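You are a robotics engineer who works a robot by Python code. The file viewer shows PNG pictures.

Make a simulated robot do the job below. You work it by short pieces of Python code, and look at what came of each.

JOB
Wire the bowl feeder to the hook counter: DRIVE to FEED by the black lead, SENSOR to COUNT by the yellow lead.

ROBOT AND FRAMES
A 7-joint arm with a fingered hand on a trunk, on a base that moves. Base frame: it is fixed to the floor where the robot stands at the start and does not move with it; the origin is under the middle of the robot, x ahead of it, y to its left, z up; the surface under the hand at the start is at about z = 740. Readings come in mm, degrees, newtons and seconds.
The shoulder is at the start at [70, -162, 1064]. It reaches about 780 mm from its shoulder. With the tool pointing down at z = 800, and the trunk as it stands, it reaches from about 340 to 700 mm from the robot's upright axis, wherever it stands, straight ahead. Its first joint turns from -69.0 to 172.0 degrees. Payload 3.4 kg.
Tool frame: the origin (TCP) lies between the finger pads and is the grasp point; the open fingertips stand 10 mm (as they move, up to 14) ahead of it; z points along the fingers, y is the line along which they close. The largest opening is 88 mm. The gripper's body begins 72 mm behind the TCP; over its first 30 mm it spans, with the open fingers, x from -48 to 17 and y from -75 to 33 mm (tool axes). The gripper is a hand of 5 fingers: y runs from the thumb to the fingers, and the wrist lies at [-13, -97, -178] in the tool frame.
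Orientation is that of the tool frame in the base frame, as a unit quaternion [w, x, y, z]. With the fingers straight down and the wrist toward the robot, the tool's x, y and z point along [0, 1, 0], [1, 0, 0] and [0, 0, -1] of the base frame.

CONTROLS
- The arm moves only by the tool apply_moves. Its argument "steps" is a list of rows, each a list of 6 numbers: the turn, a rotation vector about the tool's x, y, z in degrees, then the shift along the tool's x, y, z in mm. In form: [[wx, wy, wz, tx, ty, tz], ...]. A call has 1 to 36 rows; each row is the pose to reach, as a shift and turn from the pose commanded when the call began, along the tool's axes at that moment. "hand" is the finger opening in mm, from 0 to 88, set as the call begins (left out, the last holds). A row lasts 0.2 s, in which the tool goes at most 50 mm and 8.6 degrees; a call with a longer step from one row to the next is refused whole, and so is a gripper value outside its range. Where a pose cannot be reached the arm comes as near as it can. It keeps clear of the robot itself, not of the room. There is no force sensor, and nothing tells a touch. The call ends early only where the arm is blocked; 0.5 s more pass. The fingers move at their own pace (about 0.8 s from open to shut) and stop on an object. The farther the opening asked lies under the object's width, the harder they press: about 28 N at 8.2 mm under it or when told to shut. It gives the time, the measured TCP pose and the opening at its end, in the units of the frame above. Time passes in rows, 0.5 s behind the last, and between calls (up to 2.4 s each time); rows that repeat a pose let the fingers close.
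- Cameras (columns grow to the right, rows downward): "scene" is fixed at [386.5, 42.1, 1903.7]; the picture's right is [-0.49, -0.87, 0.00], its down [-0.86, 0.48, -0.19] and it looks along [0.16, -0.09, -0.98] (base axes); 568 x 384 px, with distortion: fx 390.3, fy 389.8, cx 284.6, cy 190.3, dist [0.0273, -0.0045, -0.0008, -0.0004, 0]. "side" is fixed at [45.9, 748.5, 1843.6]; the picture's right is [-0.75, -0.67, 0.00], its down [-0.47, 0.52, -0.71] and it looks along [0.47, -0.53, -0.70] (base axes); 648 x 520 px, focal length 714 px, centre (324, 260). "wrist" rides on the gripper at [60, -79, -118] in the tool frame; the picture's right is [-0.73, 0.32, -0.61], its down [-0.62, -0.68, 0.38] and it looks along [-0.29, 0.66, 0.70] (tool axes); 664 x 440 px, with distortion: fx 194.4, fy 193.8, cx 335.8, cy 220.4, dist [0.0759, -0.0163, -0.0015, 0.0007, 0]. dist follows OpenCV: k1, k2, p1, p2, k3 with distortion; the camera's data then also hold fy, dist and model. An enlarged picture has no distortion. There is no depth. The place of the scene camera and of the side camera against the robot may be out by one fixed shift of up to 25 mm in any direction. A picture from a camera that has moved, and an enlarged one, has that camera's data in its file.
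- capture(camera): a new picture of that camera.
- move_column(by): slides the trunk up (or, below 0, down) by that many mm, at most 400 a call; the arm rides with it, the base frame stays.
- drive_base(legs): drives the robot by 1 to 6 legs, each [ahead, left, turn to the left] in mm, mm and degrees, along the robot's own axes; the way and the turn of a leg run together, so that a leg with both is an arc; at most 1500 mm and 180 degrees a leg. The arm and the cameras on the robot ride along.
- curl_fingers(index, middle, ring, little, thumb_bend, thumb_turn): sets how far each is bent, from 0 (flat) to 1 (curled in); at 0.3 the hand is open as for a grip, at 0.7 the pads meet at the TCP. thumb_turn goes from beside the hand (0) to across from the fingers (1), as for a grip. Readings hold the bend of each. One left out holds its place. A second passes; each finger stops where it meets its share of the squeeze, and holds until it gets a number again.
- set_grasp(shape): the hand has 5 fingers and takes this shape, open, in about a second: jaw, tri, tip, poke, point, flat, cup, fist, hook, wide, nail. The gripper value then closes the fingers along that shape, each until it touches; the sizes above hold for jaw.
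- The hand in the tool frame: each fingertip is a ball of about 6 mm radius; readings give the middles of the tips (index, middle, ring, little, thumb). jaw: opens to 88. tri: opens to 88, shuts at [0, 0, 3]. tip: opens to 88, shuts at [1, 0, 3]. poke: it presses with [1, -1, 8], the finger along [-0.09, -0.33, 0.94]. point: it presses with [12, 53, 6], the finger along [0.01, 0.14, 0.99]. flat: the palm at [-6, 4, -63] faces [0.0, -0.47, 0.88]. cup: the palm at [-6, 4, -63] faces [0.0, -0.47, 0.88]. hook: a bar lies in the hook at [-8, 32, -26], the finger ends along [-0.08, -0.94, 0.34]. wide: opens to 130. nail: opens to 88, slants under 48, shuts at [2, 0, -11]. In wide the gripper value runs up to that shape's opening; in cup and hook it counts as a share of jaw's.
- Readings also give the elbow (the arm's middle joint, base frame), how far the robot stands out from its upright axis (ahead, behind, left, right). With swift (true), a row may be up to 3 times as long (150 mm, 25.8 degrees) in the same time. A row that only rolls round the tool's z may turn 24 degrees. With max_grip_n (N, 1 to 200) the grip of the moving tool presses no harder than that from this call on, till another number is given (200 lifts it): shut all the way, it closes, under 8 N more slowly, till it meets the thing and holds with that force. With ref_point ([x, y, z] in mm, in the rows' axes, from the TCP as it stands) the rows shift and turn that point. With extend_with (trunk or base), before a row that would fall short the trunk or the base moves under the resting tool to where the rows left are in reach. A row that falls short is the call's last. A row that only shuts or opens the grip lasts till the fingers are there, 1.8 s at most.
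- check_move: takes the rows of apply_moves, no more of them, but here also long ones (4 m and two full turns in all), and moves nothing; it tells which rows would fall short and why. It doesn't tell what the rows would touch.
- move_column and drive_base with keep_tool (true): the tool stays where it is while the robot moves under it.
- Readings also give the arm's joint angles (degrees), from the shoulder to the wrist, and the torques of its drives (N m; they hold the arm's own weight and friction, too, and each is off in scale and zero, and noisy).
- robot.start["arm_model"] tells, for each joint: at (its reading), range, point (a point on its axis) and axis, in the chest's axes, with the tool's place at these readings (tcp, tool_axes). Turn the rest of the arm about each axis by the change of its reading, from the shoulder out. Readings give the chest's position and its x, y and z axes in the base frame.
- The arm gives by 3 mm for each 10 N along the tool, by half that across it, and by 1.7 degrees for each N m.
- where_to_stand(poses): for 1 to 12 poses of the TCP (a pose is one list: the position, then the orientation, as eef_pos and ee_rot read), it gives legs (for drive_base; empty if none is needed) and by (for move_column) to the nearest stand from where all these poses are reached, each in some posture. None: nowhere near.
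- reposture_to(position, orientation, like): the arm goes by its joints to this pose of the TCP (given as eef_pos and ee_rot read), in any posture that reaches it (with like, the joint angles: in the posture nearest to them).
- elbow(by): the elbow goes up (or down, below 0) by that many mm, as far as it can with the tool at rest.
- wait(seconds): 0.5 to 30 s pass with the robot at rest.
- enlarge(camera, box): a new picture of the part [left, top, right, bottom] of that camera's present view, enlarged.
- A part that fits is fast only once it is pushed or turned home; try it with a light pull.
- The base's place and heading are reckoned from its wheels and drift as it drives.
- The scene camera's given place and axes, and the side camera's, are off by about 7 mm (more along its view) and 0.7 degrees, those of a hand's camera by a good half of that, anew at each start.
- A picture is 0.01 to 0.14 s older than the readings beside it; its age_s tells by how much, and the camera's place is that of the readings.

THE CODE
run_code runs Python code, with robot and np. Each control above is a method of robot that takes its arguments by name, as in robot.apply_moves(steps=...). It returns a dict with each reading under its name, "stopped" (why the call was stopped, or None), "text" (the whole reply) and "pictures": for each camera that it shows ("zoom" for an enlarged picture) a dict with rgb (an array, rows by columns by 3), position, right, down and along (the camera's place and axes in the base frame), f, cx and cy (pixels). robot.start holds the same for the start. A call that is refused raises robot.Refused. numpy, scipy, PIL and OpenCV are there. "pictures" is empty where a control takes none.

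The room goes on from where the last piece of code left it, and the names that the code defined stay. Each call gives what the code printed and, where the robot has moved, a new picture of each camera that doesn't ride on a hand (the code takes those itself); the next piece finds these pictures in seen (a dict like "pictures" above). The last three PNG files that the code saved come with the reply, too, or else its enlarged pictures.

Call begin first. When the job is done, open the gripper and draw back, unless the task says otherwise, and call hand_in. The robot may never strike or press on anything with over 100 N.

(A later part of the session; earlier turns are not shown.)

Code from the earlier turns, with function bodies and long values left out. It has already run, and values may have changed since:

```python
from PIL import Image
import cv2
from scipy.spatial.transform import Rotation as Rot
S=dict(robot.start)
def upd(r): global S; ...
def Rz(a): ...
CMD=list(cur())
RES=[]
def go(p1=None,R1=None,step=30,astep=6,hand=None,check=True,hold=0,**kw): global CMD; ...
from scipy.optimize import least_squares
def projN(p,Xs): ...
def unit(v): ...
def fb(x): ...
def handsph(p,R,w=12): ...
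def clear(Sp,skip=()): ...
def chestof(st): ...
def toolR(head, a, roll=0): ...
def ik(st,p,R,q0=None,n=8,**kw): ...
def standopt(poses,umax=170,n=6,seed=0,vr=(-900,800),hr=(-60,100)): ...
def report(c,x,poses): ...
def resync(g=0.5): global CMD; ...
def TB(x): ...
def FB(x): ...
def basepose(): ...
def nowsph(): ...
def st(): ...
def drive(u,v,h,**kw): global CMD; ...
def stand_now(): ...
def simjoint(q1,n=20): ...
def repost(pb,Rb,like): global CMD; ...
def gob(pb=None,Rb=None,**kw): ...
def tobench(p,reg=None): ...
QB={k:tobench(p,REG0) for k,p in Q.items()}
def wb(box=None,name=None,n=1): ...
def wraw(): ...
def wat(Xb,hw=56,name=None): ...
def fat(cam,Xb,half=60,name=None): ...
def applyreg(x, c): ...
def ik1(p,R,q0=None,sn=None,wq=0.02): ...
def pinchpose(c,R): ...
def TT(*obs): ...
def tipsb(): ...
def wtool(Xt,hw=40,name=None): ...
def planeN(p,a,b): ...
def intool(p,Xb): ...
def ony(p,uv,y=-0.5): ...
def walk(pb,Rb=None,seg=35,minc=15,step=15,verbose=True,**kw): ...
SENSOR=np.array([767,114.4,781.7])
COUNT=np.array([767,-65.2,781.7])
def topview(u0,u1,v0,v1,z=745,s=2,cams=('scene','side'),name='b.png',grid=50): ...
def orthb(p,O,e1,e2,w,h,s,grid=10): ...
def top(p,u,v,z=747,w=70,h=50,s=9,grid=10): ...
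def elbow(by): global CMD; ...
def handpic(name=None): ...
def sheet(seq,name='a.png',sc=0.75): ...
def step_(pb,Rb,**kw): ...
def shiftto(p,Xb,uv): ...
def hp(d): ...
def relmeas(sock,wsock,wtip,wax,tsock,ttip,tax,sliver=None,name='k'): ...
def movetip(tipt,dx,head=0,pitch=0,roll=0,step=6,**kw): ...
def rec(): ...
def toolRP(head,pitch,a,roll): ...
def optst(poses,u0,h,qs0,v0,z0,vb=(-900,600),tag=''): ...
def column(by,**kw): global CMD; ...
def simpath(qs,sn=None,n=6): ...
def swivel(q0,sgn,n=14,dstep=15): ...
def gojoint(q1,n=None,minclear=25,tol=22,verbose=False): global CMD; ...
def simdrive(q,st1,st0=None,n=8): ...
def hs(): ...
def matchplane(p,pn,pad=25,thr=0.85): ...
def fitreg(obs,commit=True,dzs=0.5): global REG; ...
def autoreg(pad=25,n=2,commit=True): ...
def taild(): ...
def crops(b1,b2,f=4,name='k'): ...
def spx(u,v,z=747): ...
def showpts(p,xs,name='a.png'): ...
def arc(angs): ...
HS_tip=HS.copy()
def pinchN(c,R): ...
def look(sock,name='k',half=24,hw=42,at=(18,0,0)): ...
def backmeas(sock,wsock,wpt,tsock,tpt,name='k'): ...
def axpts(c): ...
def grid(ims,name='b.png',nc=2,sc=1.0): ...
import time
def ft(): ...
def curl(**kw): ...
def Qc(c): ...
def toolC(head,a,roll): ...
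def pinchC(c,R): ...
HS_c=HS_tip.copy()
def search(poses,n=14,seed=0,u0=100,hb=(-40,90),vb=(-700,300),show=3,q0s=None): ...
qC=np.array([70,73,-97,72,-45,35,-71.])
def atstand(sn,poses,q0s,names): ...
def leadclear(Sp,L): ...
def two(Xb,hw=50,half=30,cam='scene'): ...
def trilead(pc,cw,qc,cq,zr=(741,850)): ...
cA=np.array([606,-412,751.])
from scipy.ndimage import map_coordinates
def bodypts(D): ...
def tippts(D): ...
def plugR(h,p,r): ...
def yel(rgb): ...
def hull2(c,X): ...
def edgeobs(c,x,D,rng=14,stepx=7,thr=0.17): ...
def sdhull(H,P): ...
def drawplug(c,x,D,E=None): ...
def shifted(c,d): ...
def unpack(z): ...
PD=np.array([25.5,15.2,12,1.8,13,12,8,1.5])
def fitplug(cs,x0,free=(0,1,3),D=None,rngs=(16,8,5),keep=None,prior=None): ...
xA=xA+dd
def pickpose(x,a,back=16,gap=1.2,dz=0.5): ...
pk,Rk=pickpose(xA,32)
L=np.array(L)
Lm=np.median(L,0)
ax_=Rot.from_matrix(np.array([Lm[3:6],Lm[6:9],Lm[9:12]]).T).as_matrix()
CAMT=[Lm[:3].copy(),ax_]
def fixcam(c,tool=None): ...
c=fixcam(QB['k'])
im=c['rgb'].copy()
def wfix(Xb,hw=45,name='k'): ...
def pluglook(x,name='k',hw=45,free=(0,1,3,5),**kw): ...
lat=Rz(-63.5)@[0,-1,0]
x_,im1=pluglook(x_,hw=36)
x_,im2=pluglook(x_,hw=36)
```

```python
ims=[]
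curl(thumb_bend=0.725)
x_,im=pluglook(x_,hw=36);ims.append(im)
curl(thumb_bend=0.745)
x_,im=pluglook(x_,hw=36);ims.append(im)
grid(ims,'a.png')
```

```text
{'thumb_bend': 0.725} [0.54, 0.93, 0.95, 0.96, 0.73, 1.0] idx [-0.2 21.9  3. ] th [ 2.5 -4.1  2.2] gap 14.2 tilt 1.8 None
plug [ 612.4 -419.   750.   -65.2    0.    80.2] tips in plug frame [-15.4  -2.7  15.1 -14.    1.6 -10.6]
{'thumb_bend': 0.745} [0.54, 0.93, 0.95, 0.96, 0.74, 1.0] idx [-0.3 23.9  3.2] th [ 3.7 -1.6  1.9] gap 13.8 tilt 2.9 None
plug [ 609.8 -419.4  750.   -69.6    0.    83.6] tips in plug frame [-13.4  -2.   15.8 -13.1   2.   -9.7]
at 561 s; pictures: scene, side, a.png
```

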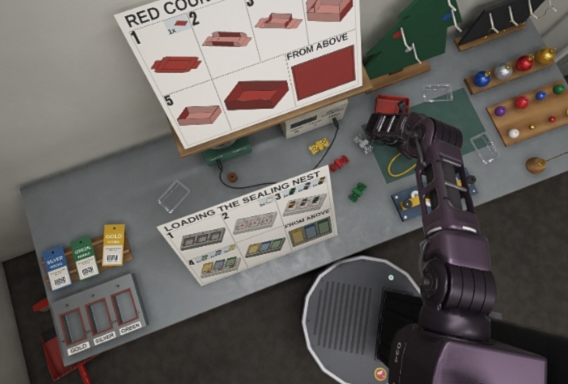

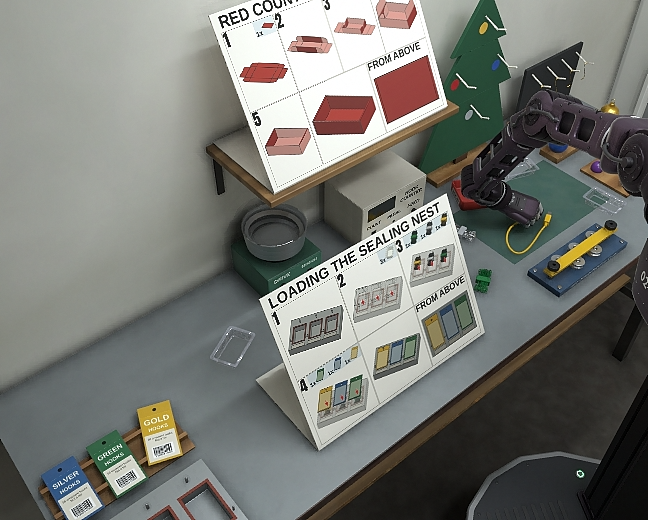

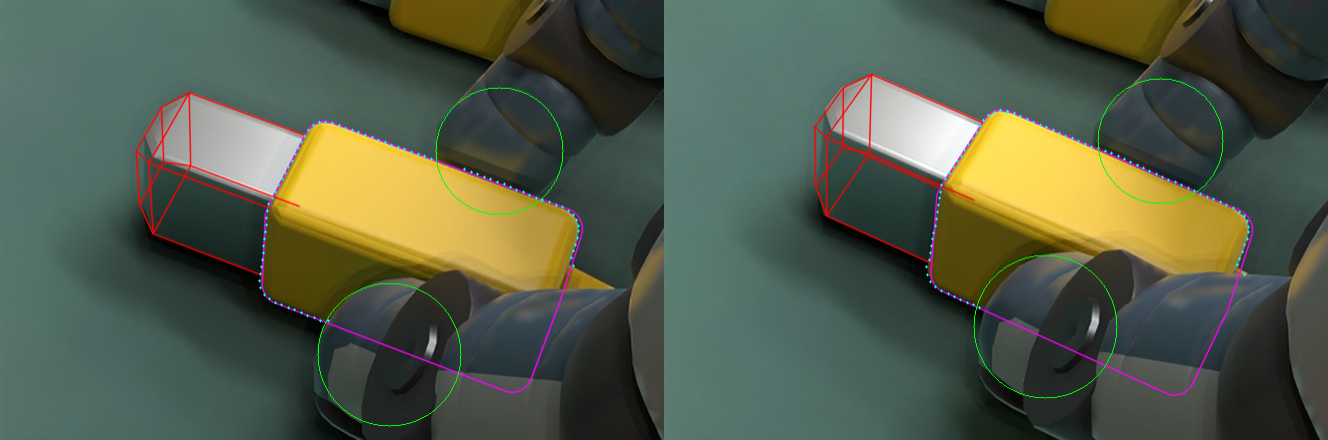

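```python
curl(thumb_bend=0.68)
pb0=TB(CMD[0]).copy();ims=[];TR=[]
cen=xA[:3]+Rz(-63)@[-10,-15,0]
for dz in (0,-1.5,-3,-4.5):
    if dz: gob(pb0+[0,0,dz],None,step=2,hold=1)
    c=dict(robot.enlarge(camera='wrist',box=[250,150,400,250])['pictures']['zoom'])
    TR.append(c);print(dz,np.round(RES[-1],1),np.round(tipsb()[[0,4],2],1),S['joint torques'],ft()[[0,4]].ravel())
    if len(RES)>1 and RES[-1][2]>1.6: break
grid([c['rgb'] for c in TR],'a.png')
```

```text
{'thumb_bend': 0.68} [0.54, 0.93, 0.95, 0.96, 0.68, 1.0] idx [-0.3 23.9  3.2] th [ 1.4 -9.   3.4] gap 20.9 tilt -0.3 None
0 [-1.8 -0.1 -0.3  0.2 -0.  -0.1] [749.9 747.8] [1.35, 14.87, 0.23, -2.52, -0.04, 0.65, 0.01] [-0.3 23.9  3.2  1.4 -9.   3.4]
-1.5 [ 0.1 -0.9  1.3  0.1 -0.1  0.1] [750.1 748.6] [1.17, 13.51, 0.25, -1.89, 0.17, 0.43, 0.0] [-0.3 23.9  3.2  0.7 -9.5  2.2]
-3 [-0.   0.4  1.4  0.  -0.2  0. ] [748.6 748.6] [0.65, 11.9, 0.18, -1.8, 0.37, 0.31, -0.05] [-0.3 23.9  3.2  0.2 -5.8  0.7]
-4.5 [-0.3  0.6  2.5 -0.  -0.2 -0.1] [748.3 748.1] [1.04, 11.23, -0.15, -1.46, 0.52, 0.14, -0.14] [-0.3 23.9  3.2  0.8 -6.1  1.1]
at 564 s; pictures: scene, side, a.png
```

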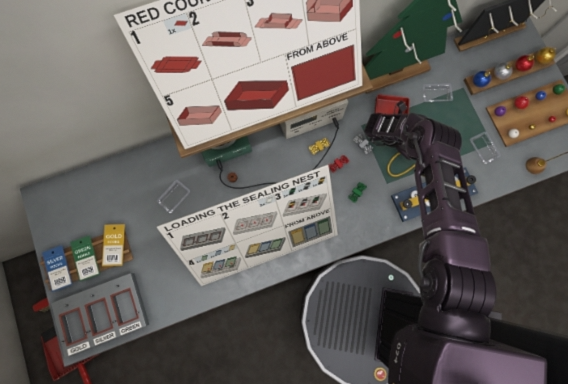

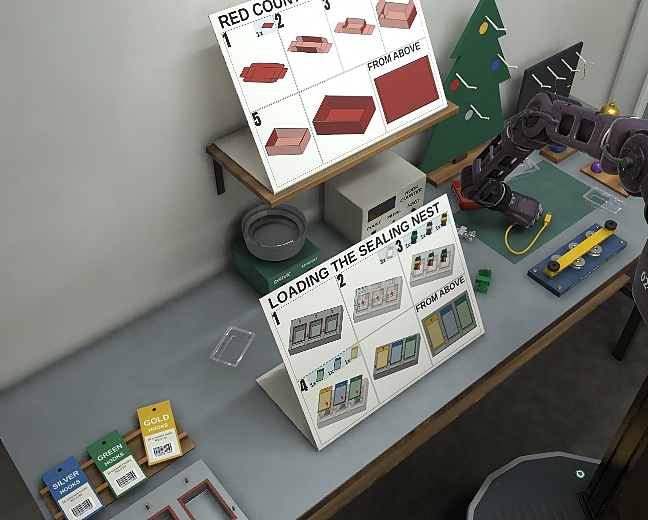

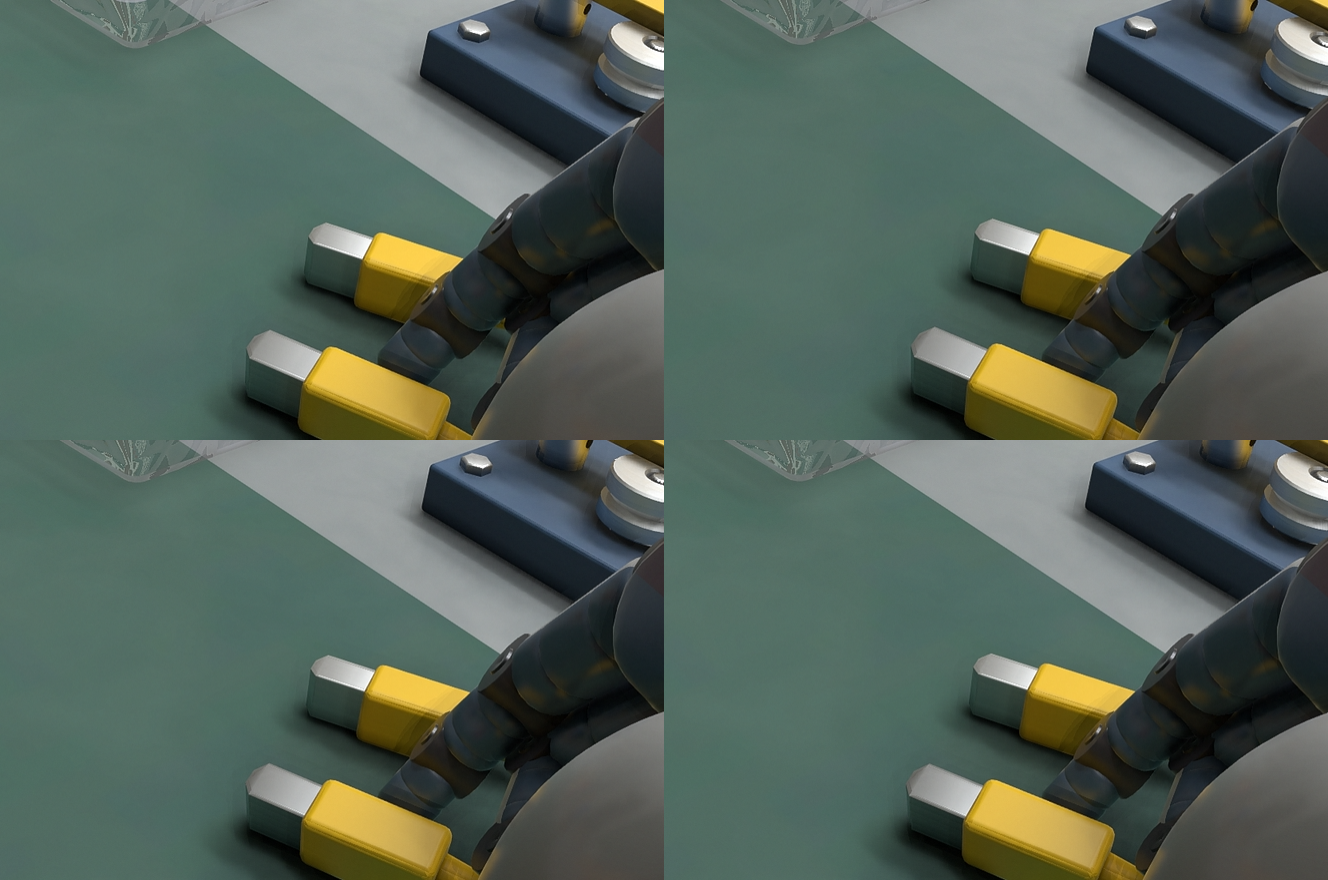

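```python
gob(pb0+[0,0,1.0],None,step=2,hold=1);print(np.round(RES[-1],1))
curl(thumb_bend=0.735)
ims=[wfix(xA[:3]+Rz(-63)@[-6,0,0],30)['rgb']]
curl(thumb_bend=0.85)
ims.append(wfix(xA[:3]+Rz(-63)@[-6,0,0],30)['rgb'])
grid(ims,'a.png');print(S['gripper_width'])
```

```text
[-0.2 -1.4  0.1  0.1 -0.1 -0.1]
{'thumb_bend': 0.735} [0.54, 0.93, 0.95, 0.96, 0.73, 1.0] idx [-0.3 23.9  3.2] th [ 1.8 -2.4  0.9] gap 14.5 tilt 5.0 None
{'thumb_bend': 0.85} [0.53, 0.93, 0.95, 0.96, 0.94, 0.96] idx [ 0.2 23.8  2.7] th [  7.3  18.6 -10.8] gap 4.1 tilt 68.9 None
2.0
at 567 s; pictures: scene, side, a.png
```

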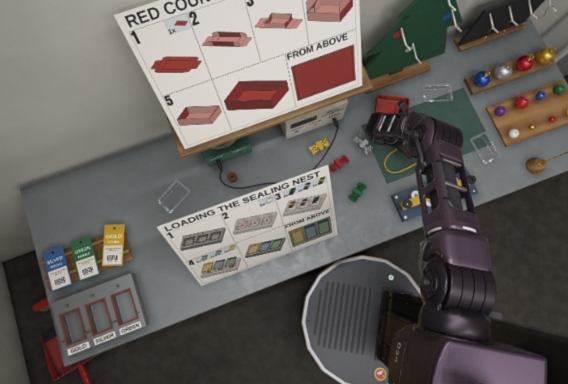

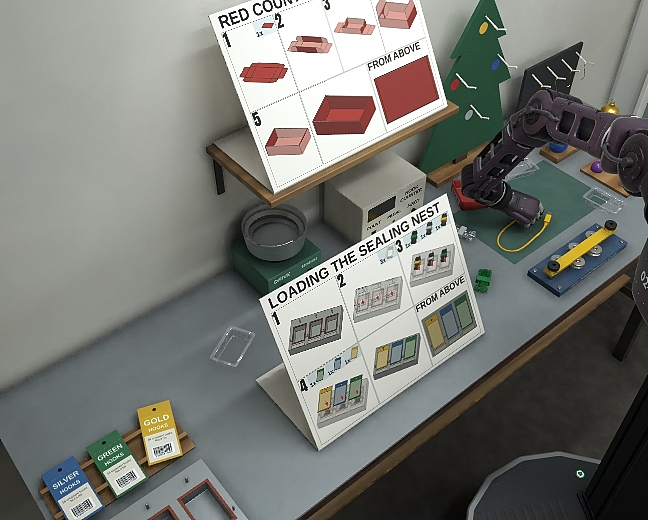

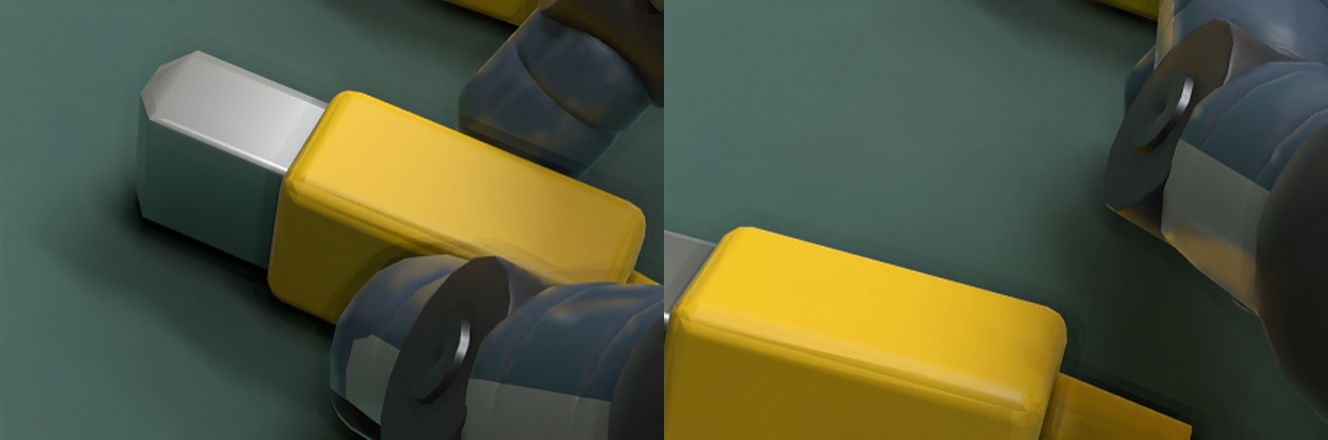

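```python
p=wfix(xA[:3]+[10,10,0],70,'k');q=fat('side',cA+[0,20,0],45,'kt')
Image.fromarray(np.hstack([cv2.copyMakeBorder(c['rgb'],0,max(0,522-c['rgb'].shape[0]),0,0,0) for c in(p,q)])).save('a.png');st()
```

```text
tcp [ 613.3 -401.9  752.2] res [-0.2 -1.4  0.1  0.1 -0.1 -0.1] w 2.0 J [  9  74 -78  56 -86  72  23] elbow [ 532. -269. 1115.] cz 1223.7 | arm [(50.1, 'tray', 0), (59.9, 'silver', 0)] hand [(5.2, 'table', 0), (52.7, 'tray', 19)]
at 567 s; pictures: a.png
```

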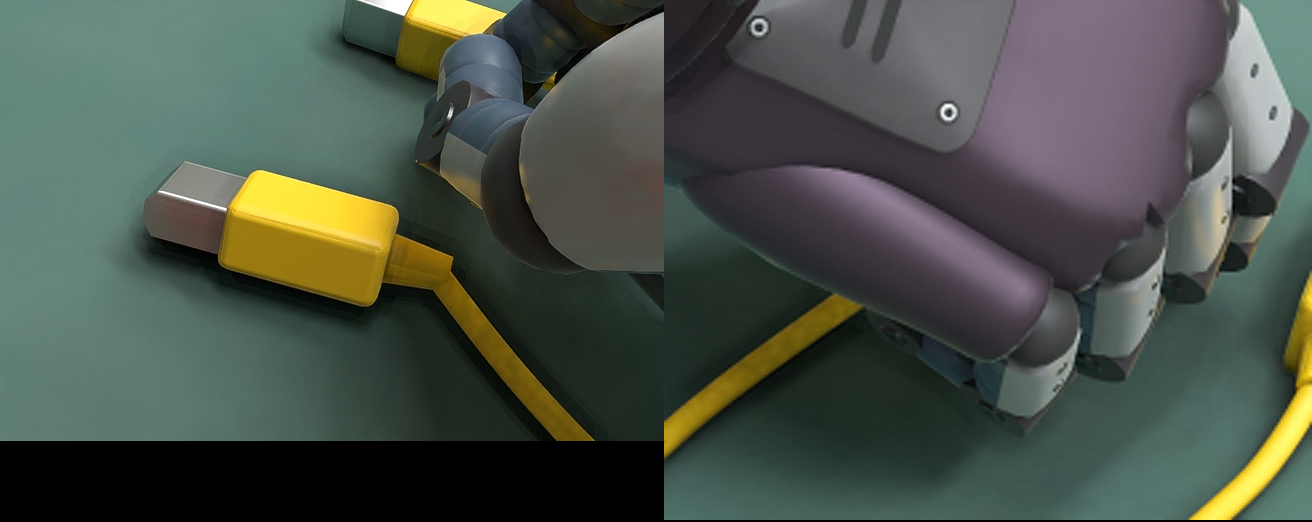

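```python
gob(pb0+[0,0,25],None,step=6);gob(pb0+[-8,-4,45],None,step=8)
r=upd(robot.set_grasp(shape='tip'));go(hand=33,hold=2,check=False)
p=wfix(xA[:3]+[20,10,0],45,'k');q=fat('side',cA+[15,10,0],30,'kt')
Image.fromarray(np.hstack([cv2.copyMakeBorder(c['rgb'],0,max(0,522-c['rgb'].shape[0]),0,0,0) for c in(p,q)])).save('a.png');st()
Image.fromarray(wb(None,'w',2)['rgb']).save('b.png')
```

```text
tcp [ 604.4 -404.6  796. ] res [-0.8  0.  -0.1  0.1 -0.1 -0.1] w 31.7 J [  8  84 -79  71 -85  71  28] elbow [ 540. -286. 1167.] cz 1223.7 | arm [(63.2, 'shelf', 9), (82.1, 'tree', 2)] hand [(49.6, 'table', 0), (67.7, 'tray', 18)]
at 572 s; pictures: scene, side, a.png, b.png
```

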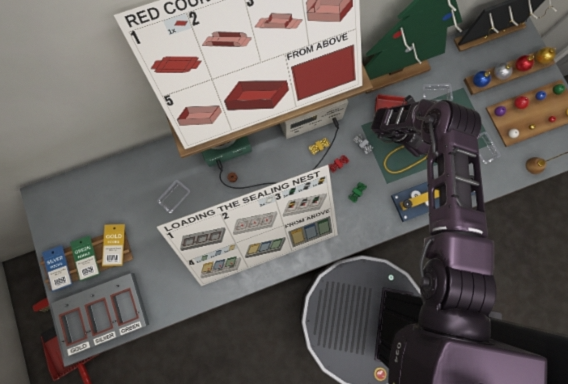

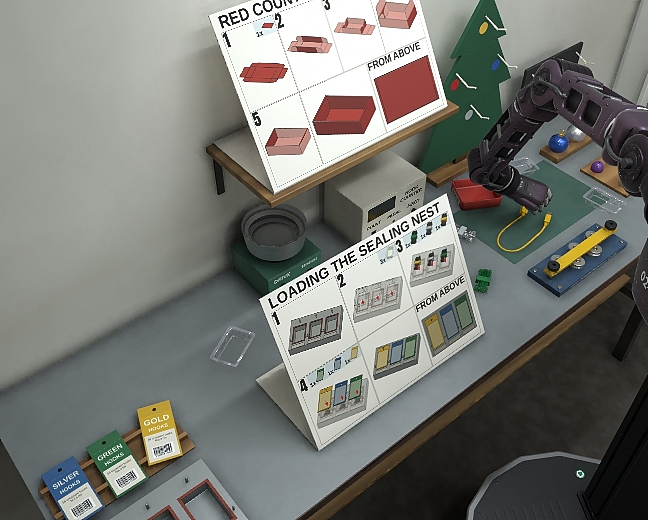

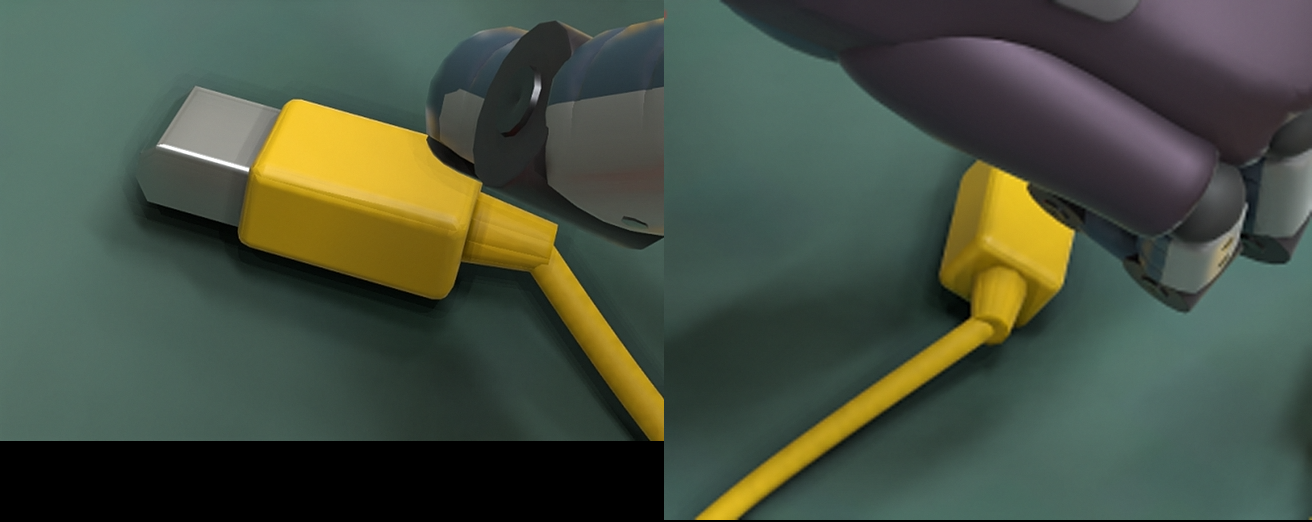

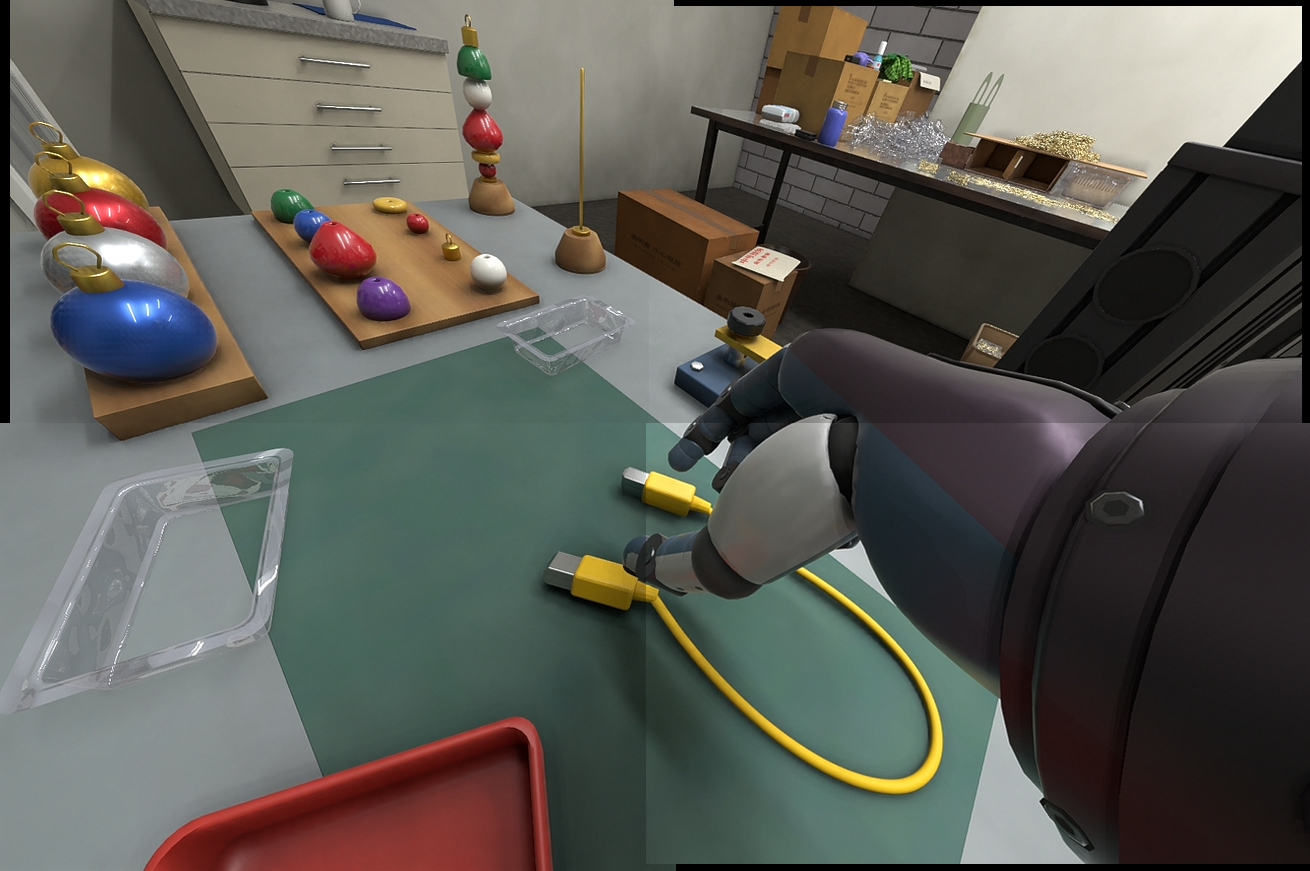

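```python
HS=HS_tip;t0=time.time()
for nm,sock in(('COUNT',COUNT),('SENSOR',SENSOR)):
    for a in(22,30):
        R=toolR(0,a,0);p=pinchpose(sock-[16,0,0],R);print(nm,a,clear(handsph(p,R,15))[:3])
        search([(p,R),(p-[16,0,0],R)],n=5,vb=(-400,500),show=2,q0s=[np.array([5,100,-80,100,-60,30,-20.]),np.array([50,80,-120,80,-80,40,0.]),np.array([-40,110,-40,100,-60,40,0.]),np.array([90,60,-130,80,-100,40,0.]),np.array([50,80,-120,80,100,-40,-170.])])
print(time.time()-t0)
```

```text
COUNT 22 [(10.0, 'counter', 0), (29.3, 'gold', 0), (33.8, 'table', 0)]
  cost 279.2 [ 100.   87.   69. 1160.]
       [ -40  104  -44   86 -111   39   11] el [ 577.   31. 1189.] [(17.4, 'sign', 8), (22.1, 'shelf', 9)]
       [ -53  109  -40   90 -111   33   19] el [ 581.   60. 1195.] [(10.4, 'sign', 8), (27.8, 'shelf', 9)]
  cost 279.8 [ 100.   74.   74. 1170.]
       [ -20   99  -64   84 -111   40    9] el [ 575.   26. 1189.] [(17.6, 'sign', 8), (22.2, 'shelf', 9)]
       [ -44  103  -48   88 -111   34   18] el [ 580.   56. 1195.] [(10.1, 'sign', 8), (28.2, 'shelf', 9)]
COUNT 30 [(9.9, 'counter', 0), (29.3, 'gold', 0), (33.7, 'table', 0)]
  cost 631.5 [ 100.   28.   73. 1162.]
       [ -53  106  -34   90 -117   43   30] el [ 582.   26. 1186.] [(4.9, 'sign', 8), (32.7, 'shelf', 9)]
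       [ -53  108  -35   94 -119   43   34] el [ 582.   31. 1190.] [(-4.5, 'sign', 8), (24.8, 'leg', 5)]
  cost 681.6 [ 100.   14.   79. 1230.]
       [  48   85 -134   76   62  -44 -154] el [ 575.   19. 1184.] [(3.0, 'sign', 8), (35.3, 'shelf', 9)]
       [  49   86 -134   80   59  -46 -150] el [ 575.   15. 1188.] [(-6.5, 'sign', 8), (25.0, 'leg', 5)]
SENSOR 22 [(10.0, 'feeder', 0), (14.8, 'bowl', 18), (32.7, 'grommet', 17)]
  cost 300.7 [ 100.  260.   69. 1158.]
       [ -40  104  -44   87 -110   40   11] el [ 577.  207. 1190.] [(17.2, 'sign', 8), (22.2, 'shelf', 9)]
       [ -53  110  -40   91 -110   33   19] el [ 581.  238. 1195.] [(10.4, 'sign', 8), (27.8, 'shelf', 9)]
  cost 305.5 [ 100.  270.   76. 1174.]
       [ -16   98  -75   82 -110   33   11] el [ 576.  236. 1188.] [(17.5, 'sign', 8), (22.3, 'shelf', 9)]
       [ -41  101  -57   86 -112   28   21] el [ 579.  260. 1191.] [(9.6, 'sign', 8), (28.7, 'shelf', 9)]
SENSOR 30 [(9.9, 'feeder', 0), (17.3, 'bowl', 18), (32.7, 'grommet', 17)]
  cost 635.3 [ 100.  207.   73. 1162.]
       [ -53  106  -34   90 -117   43   30] el [ 582.  206. 1186.] [(4.8, 'sign', 8), (32.7, 'shelf', 9)]
       [ -53  108  -35   94 -119   43   34] el [ 582.  211. 1190.] [(-4.5, 'sign', 8), (24.8, 'leg', 5)]
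  cost 685.5 [ 100.  194.   79. 1230.]
       [  49   85 -134   76   62  -44 -154] el [ 575.  199. 1184.] [(2.9, 'sign', 8), (35.4, 'shelf', 9)]
       [  49   86 -134   80   59  -46 -150] el [ 575.  194. 1188.] [(-6.5, 'sign', 8), (25.1, 'leg', 5)]
59.988012075424194
at 572 s; pictures: none, as the robot has not moved
```

```python
curl(index=0.45);curl(thumb_bend=0.75)
T0=np.array([2.0,1.5,-1.0]);I1=np.array([5.2,26.6,3.7]);CQ=Qc(I1-T0)
HS_c[0,:3]=[5.2,22,3.8];HS_c[1,:3]=[6,28,-9];HS_c[2,:3]=[8,31,-28];HS_c[17,:3]=[2,0.5,-0.5];HS=HS_c
def pickpose2(x,a,back=16,gap=1.0,dz=0.8):
    R=toolR(x[3],a,0)@CQ.T;Pt=x[:3]+Rz(x[3])@[-back,12.8+gap,dz];return Pt-R@T0,R
xB=np.array([578.9,-437.3,749.4,-63,0,90.])
pk,Rk=pickpose2(xB,32);print(ik1(pk,Rk)[1])
R2=toolR(0,32,90)@CQ.T;SHUTC=np.array([3.6,11.2,1.6]);P2=(pinchC(COUNT-[16,0,0],R2),R2);print(clear(handsph(*P2))[:4],ik1(*P2,qC)[1])
walk(pk+[0,0,45],Rk,minc=20,step=12)
walk(pk+[0,0,18],Rk,minc=20,step=8)
x_,im=pluglook(xB,hw=40,free=(0,1,3));grid([im,fat('side',xB[:3]+[-8,20,0],26,'yas')['rgb']],'a.png')
```

```text
{'index': 0.45} [0.45, 0.93, 0.95, 0.96, 0.56, 1.0] idx [ 5.4 33.8  2.7] th [ -0.2 -22.7   4. ] gap 44.8 tilt -1.3 None
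{'thumb_bend': 0.75} [0.45, 0.93, 0.95, 0.96, 0.77, 1.0] idx [ 5.4 33.8  2.7] th [3.4 0.5 0.3] gap 21.4 tilt 4.1 None
q [  22   72 -106   49  -64   67   20] err 0.0 elbow [ 531. -252. 1108.] wrist [ 662. -284.  882.] arm [(52.2, 'tray', 0), (59.5, 'table', 0)] hand [(2.2, 'table', 17), (50.7, 'straightener', 13)]
[(7.8, 'counter', 27), (8.3, 'gold', 2), (19.0, 'table', 1), (37.8, 'red', 10)] q [  -7   75  -43   69   10   16 -104] err 1.0 elbow [ 524. -283. 1126.] wrist [ 667. -197.  923.] arm [(9.3, 'counter', 2), (62.6, 'shelf', 9)] hand [(8.9, 'gold', 2), (19.8, 'table', 1)]
tcp [ 585.5 -415.9  794.6] res [ 0.5 -0.6  1.5 -0.  -0.1 -0.1] w 16.7 J [  5  83 -79  66 -76  71  28] elbow [ 538. -286. 1159.] cz 1223.7 | arm [(69.7, 'shelf', 9), (80.6, 'tree', 5)] hand [(47.6, 'table', 17), (55.7, 'straightener', 5)]
tcp [ 584.7 -414.7  766. ] res [-0.1  0.7 -0.1 -0.  -0.1 -0.1] w 16.7 J [  6  77 -79  58 -76  71  26] elbow [ 533. -280. 1129.] cz 1223.7 | arm [(66.4, 'tray', 0), (77.7, 'table', 0)] hand [(20.0, 'table', 17), (52.1, 'straightener', 2)]
plug [ 578.2 -437.1  749.4  -64.3    0.    90. ] tips in plug frame [-17.6  20.2  18.5 -14.4  18.2 -14.7]
at 576 s; pictures: scene, side, a.png
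```

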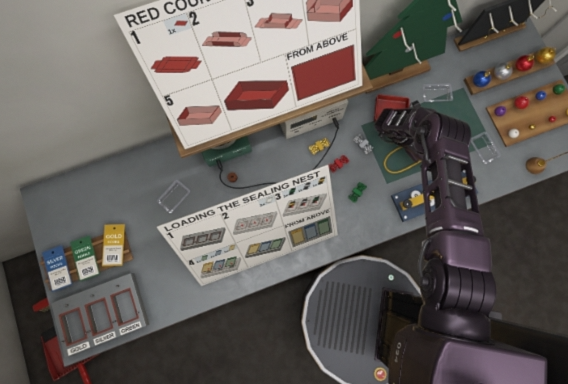

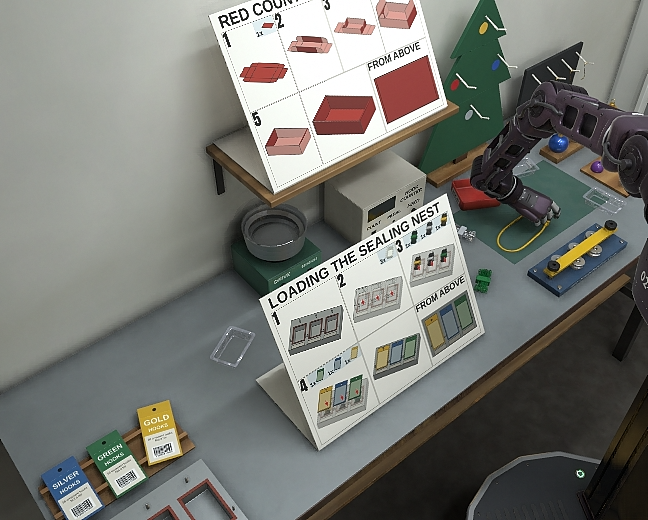

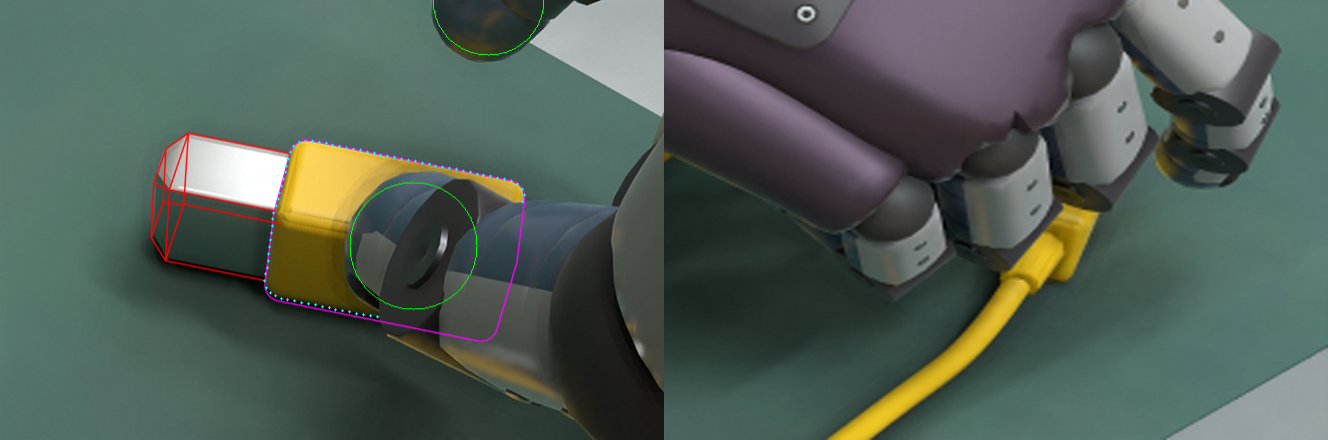

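```python
T0=np.array([2.4,1.3,-0.6]);I1=np.array([5.2,26.5,3.5]);CQ=Qc(I1-T0)
xB=np.array([578.5,-437.2,749.4,-63.5,0,90.])
pk,Rk=pickpose2(xB,35,back=16.5,gap=1.2,dz=0.8)
gob(pk+[0,0,15],Rk,step=5);ims=[]
for dz in (7,0):
    gob(pk+[0,0,dz],Rk,step=3,hold=1);print(np.round(RES[-1],1))
    x_,im=pluglook(xB,hw=36,free=(0,1,3));ims+=[im,fat('side',xB[:3]+[-8,20,0],26,'yas')['rgb']]
grid(ims,'a.png');st()
```

```text
[-0.5 -0.3  0.8  0.2 -0.1 -0. ]
plug [ 578.  -437.4  749.4  -64.3    0.    90. ] tips in plug frame [-17.7   9.8  19.  -15.1   8.4 -14.4]
[ 0.3 -0.5  0.5  0.2 -0.1 -0. ]
plug [ 580.1 -437.2  749.4  -63.9    0.    90. ] tips in plug frame [-18.1   2.5  20.1 -15.3   1.1 -13.1]
tcp [ 584.7 -414.8  748.7] res [ 0.3 -0.5  0.5  0.2 -0.1 -0. ] w 16.7 J [  6  74 -80  56 -79  71  29] elbow [ 529. -274. 1111.] cz 1223.7 | arm [(55.5, 'tray', 0), (58.0, 'table', 0)] hand [(2.8, 'table', 17), (46.5, 'straightener', 13)]
at 579 s; pictures: scene, side, a.png
```

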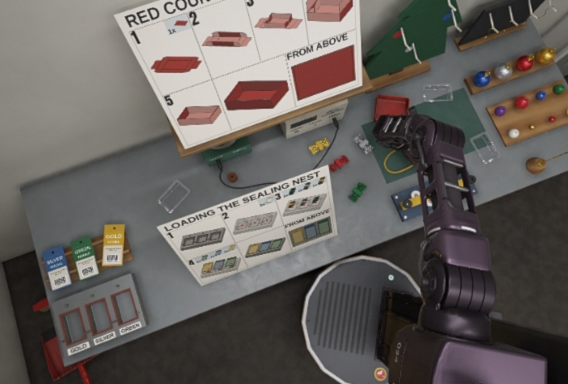

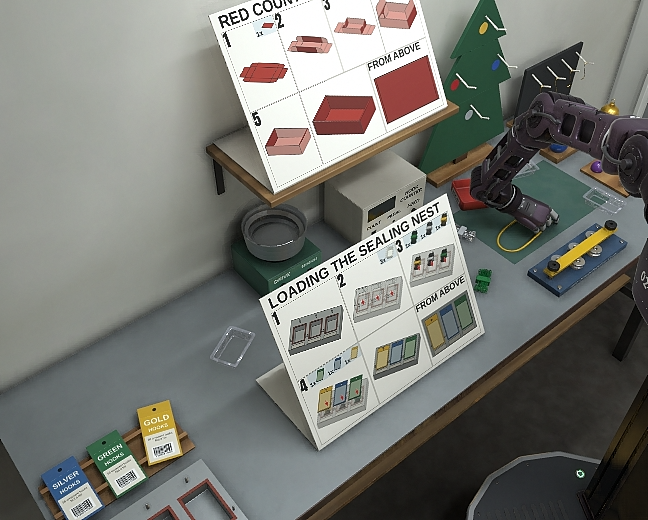

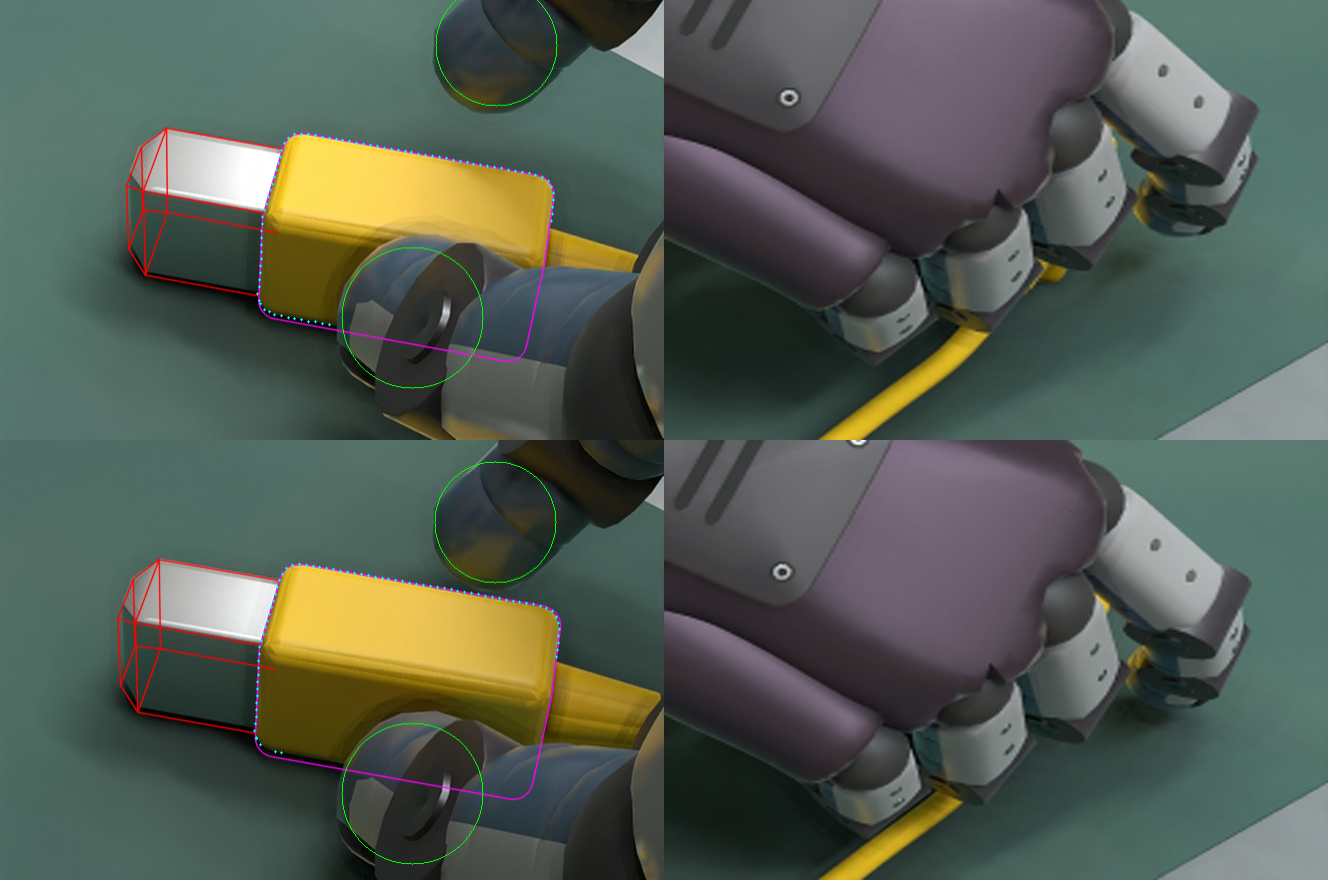

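```python
gob(pk+[0,0,-0.7],Rk,step=3,hold=1);ims=[]
for b in (0.51,0.545,0.58,0.61):
    curl(index=b)
    x_,im=pluglook(x_,hw=36,free=(0,1,3));ims.append(im)
    f=ft();d=f[0]-f[4]
    if np.linalg.norm(d)-12<7 or abs(np.degrees(np.arctan2(d[2],d[1]))-9)>14: break
grid(ims,'a.png')
```

```text
{'index': 0.51} [0.52, 0.93, 0.95, 0.96, 0.81, 1.0] idx [ 3.5 24.1  2.5] th [ 0.5 -1.3 -3.1] gap 14.2 tilt 12.4 None
plug [ 582.6 -435.   749.4  -55.9    0.    90. ] tips in plug frame [-19.3  -1.7  11.4 -16.8  -0.6 -14.7]
{'index': 0.545} [0.57, 0.93, 0.95, 0.96, 0.77, 1.0] idx [ 5.6 20.7  2.7] th [ 0.2 -0.6  0.5] gap 10.1 tilt 5.9 None
plug [ 584.  -433.8  749.4  -54.3    0.    90. ] tips in plug frame [-17.    2.   10.9 -15.3  -0.8 -10.9]
{'index': 0.58} [0.58, 0.93, 0.95, 0.96, 0.77, 1.0] idx [ 5.4 19.3  3.1] th [ 0.2 -0.6  0.5] gap 8.7 tilt 7.4 None
plug [ 585.6 -432.8  749.4  -53.1    0.    90. ] tips in plug frame [-16.8   1.4  11.2 -15.1  -0.9  -9.3]
{'index': 0.61} [0.59, 0.93, 0.95, 0.96, 0.77, 1.0] idx [ 4.1 16.8  4.3] th [ 0.5 -1.8 -0.2] gap 7.5 tilt 13.6 None
plug [ 583.6 -433.2  749.4  -51.9    0.    90. ] tips in plug frame [-14.1   0.9   5.8 -12.2   1.2 -13.6]
at 585 s; pictures: scene, side, a.png
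```

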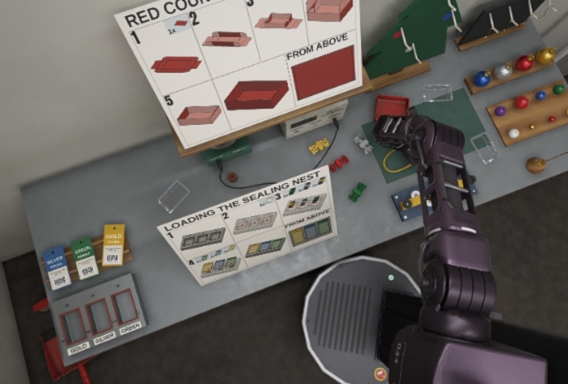

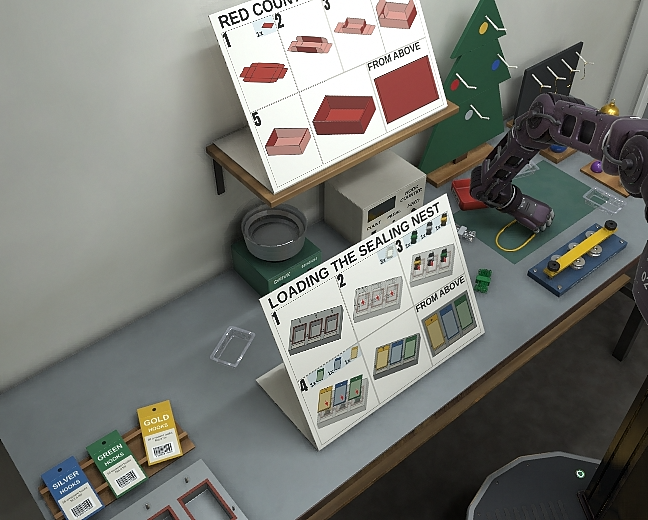

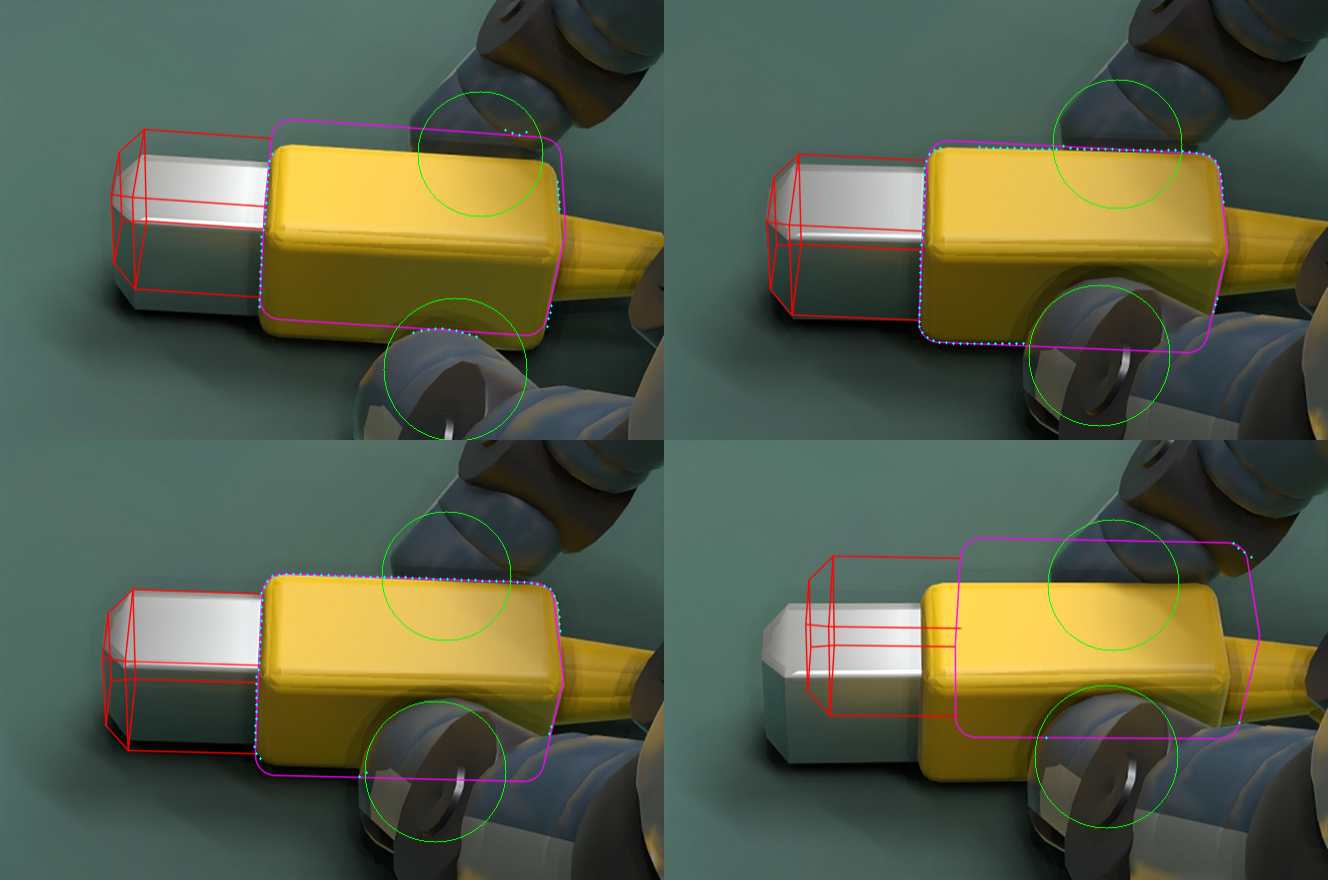

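```python
gob(pk+[0,0,8],Rk,step=3);gob(pk+[0,0,22],Rk,step=5,hold=1);print(ft()[[0,4]],S['bend'])
def tipedges(c,x,D,rng=10):
    # long edges of the metal tip, found by the strongest change of brightness
    R=plugR(*x[3:6]);g=cv2.GaussianBlur(c['rgb'].astype(np.float32),(0,0),0.9);out=[];cam=R.T@(c['position']-x[:3]);l,w,t,_=D[4:8]
    for sy,sz in((1,1),(1,-1),(-1,-1),(-1,1)):
        if not(sy*cam[1]>w/2 or sz*cam[2]>t/2): continue
        A=np.array([[3.5,sy*w/2,sz*t/2],[l-3.5,sy*w/2,sz*t/2]]);e=projN(c,x[:3]+A@R.T)[0];tt=unit(e[1]-e[0]);n=np.array([tt[1],-tt[0]]);s=np.arange(-rng,rng+.01,.5)
        for k in np.linspace(0,1,8):
            m=e[0]+(e[1]-e[0])*k;P=m+s[:,None]*n
            if P.min()<1 or P[:,0].max()>g.shape[1]-2 or P[:,1].max()>g.shape[0]-2: continue
            y=np.array([map_coordinates(g[...,i],P[:,::-1].T,order=1) for i in range(3)]);d=np.linalg.norm(np.gradient(y,axis=1),axis=0);j=d.argmax()
            if d[j]>2 and 0<j<len(s)-1: out.append((sy,sz,*(m+n*s[j])))
    return np.array(out).reshape(-1,4)
def tipres(c,x,D,TE):
    R=plugR(*x[3:6]);l,w,t,_=D[4:8];r=[]
    for sy,sz,u,v in TE:
        e=projN(c,x[:3]+np.array([[3.5,sy*w/2,sz*t/2],[l-3.5,sy*w/2,sz*t/2]])@R.T)[0];tt=unit(e[1]-e[0]);r.append((u-e[0,0])*tt[1]-(v-e[0,1])*tt[0])
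    return np.array(r)
def fitheld(cs,x0,mid=None,D=None,rngs=(22,10,6,4),freeD=(),wmid=6):
    D=(PD if D is None else D).copy();x=np.array(x0,float);freeD=list(freeD)
    for rng in rngs:
        E=[edgeobs(c,x,D,rng) for c in cs];TE=[tipedges(c,x,D,rng) for c in cs]
        def f(v):
            y=v[:6];D2=D.copy();D2[freeD]=v[6:];P=bodypts(D2);R=plugR(*y[3:])
            r=[sdhull(hull2(c,y[:3]+P@R.T),e) for c,e in zip(cs,E)]+[tipres(c,y,D2,te) for c,te in zip(cs,TE)]+[(y-x0)*0.04,(v[6:]-PD[freeD])*1.0]
            if mid is not None: r.append(np.ones(9)*((mid-y[:3])@R[:,2])*wmid/3)
            return np.concatenate(r)
        v=least_squares(f,np.r_[x,D[freeD]],loss='cauchy',f_scale=max(.8,rng/6)).x;x=v[:6];D[freeD]=v[6:]
    return x,D,[np.vstack([e,te[:,2:]]) for e,te in zip(E,TE)]
mid=tipsb()[[0,4]].mean(0);x0=np.r_[mid+Rz(-52)@[16,0,0],-52,0,90]
p=wfix(mid+Rz(-52)@[10,0,0],36,'h1')
xh,D_,E=fitheld([p],x0,mid,freeD=(0,1,2,3,5,6));print(xh,D_,(tipsb()[[0,4]]-xh[:3])@plugR(*xh[3:]))
Image.fromarray(drawplug(p,xh,D_,E[0])).resize((1328,882),Image.BICUBIC).save('a.png')
```

```text
[[  3.4   9.7   3.2]
 [ -5.6 -11.2  -5.4]] [0.66, 0.93, 0.95, 0.96, 0.58, 1.0]
[ 594.36 -422.35  773.38  -45.91   -0.36   82.84] [25.5  15.36 13.52  1.57 13.   11.84  7.6   1.5 ] [[-14.49  -4.69  12.03]
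 [-15.44  -1.21 -12.03]]
at 587 s; pictures: scene, side, a.png
```

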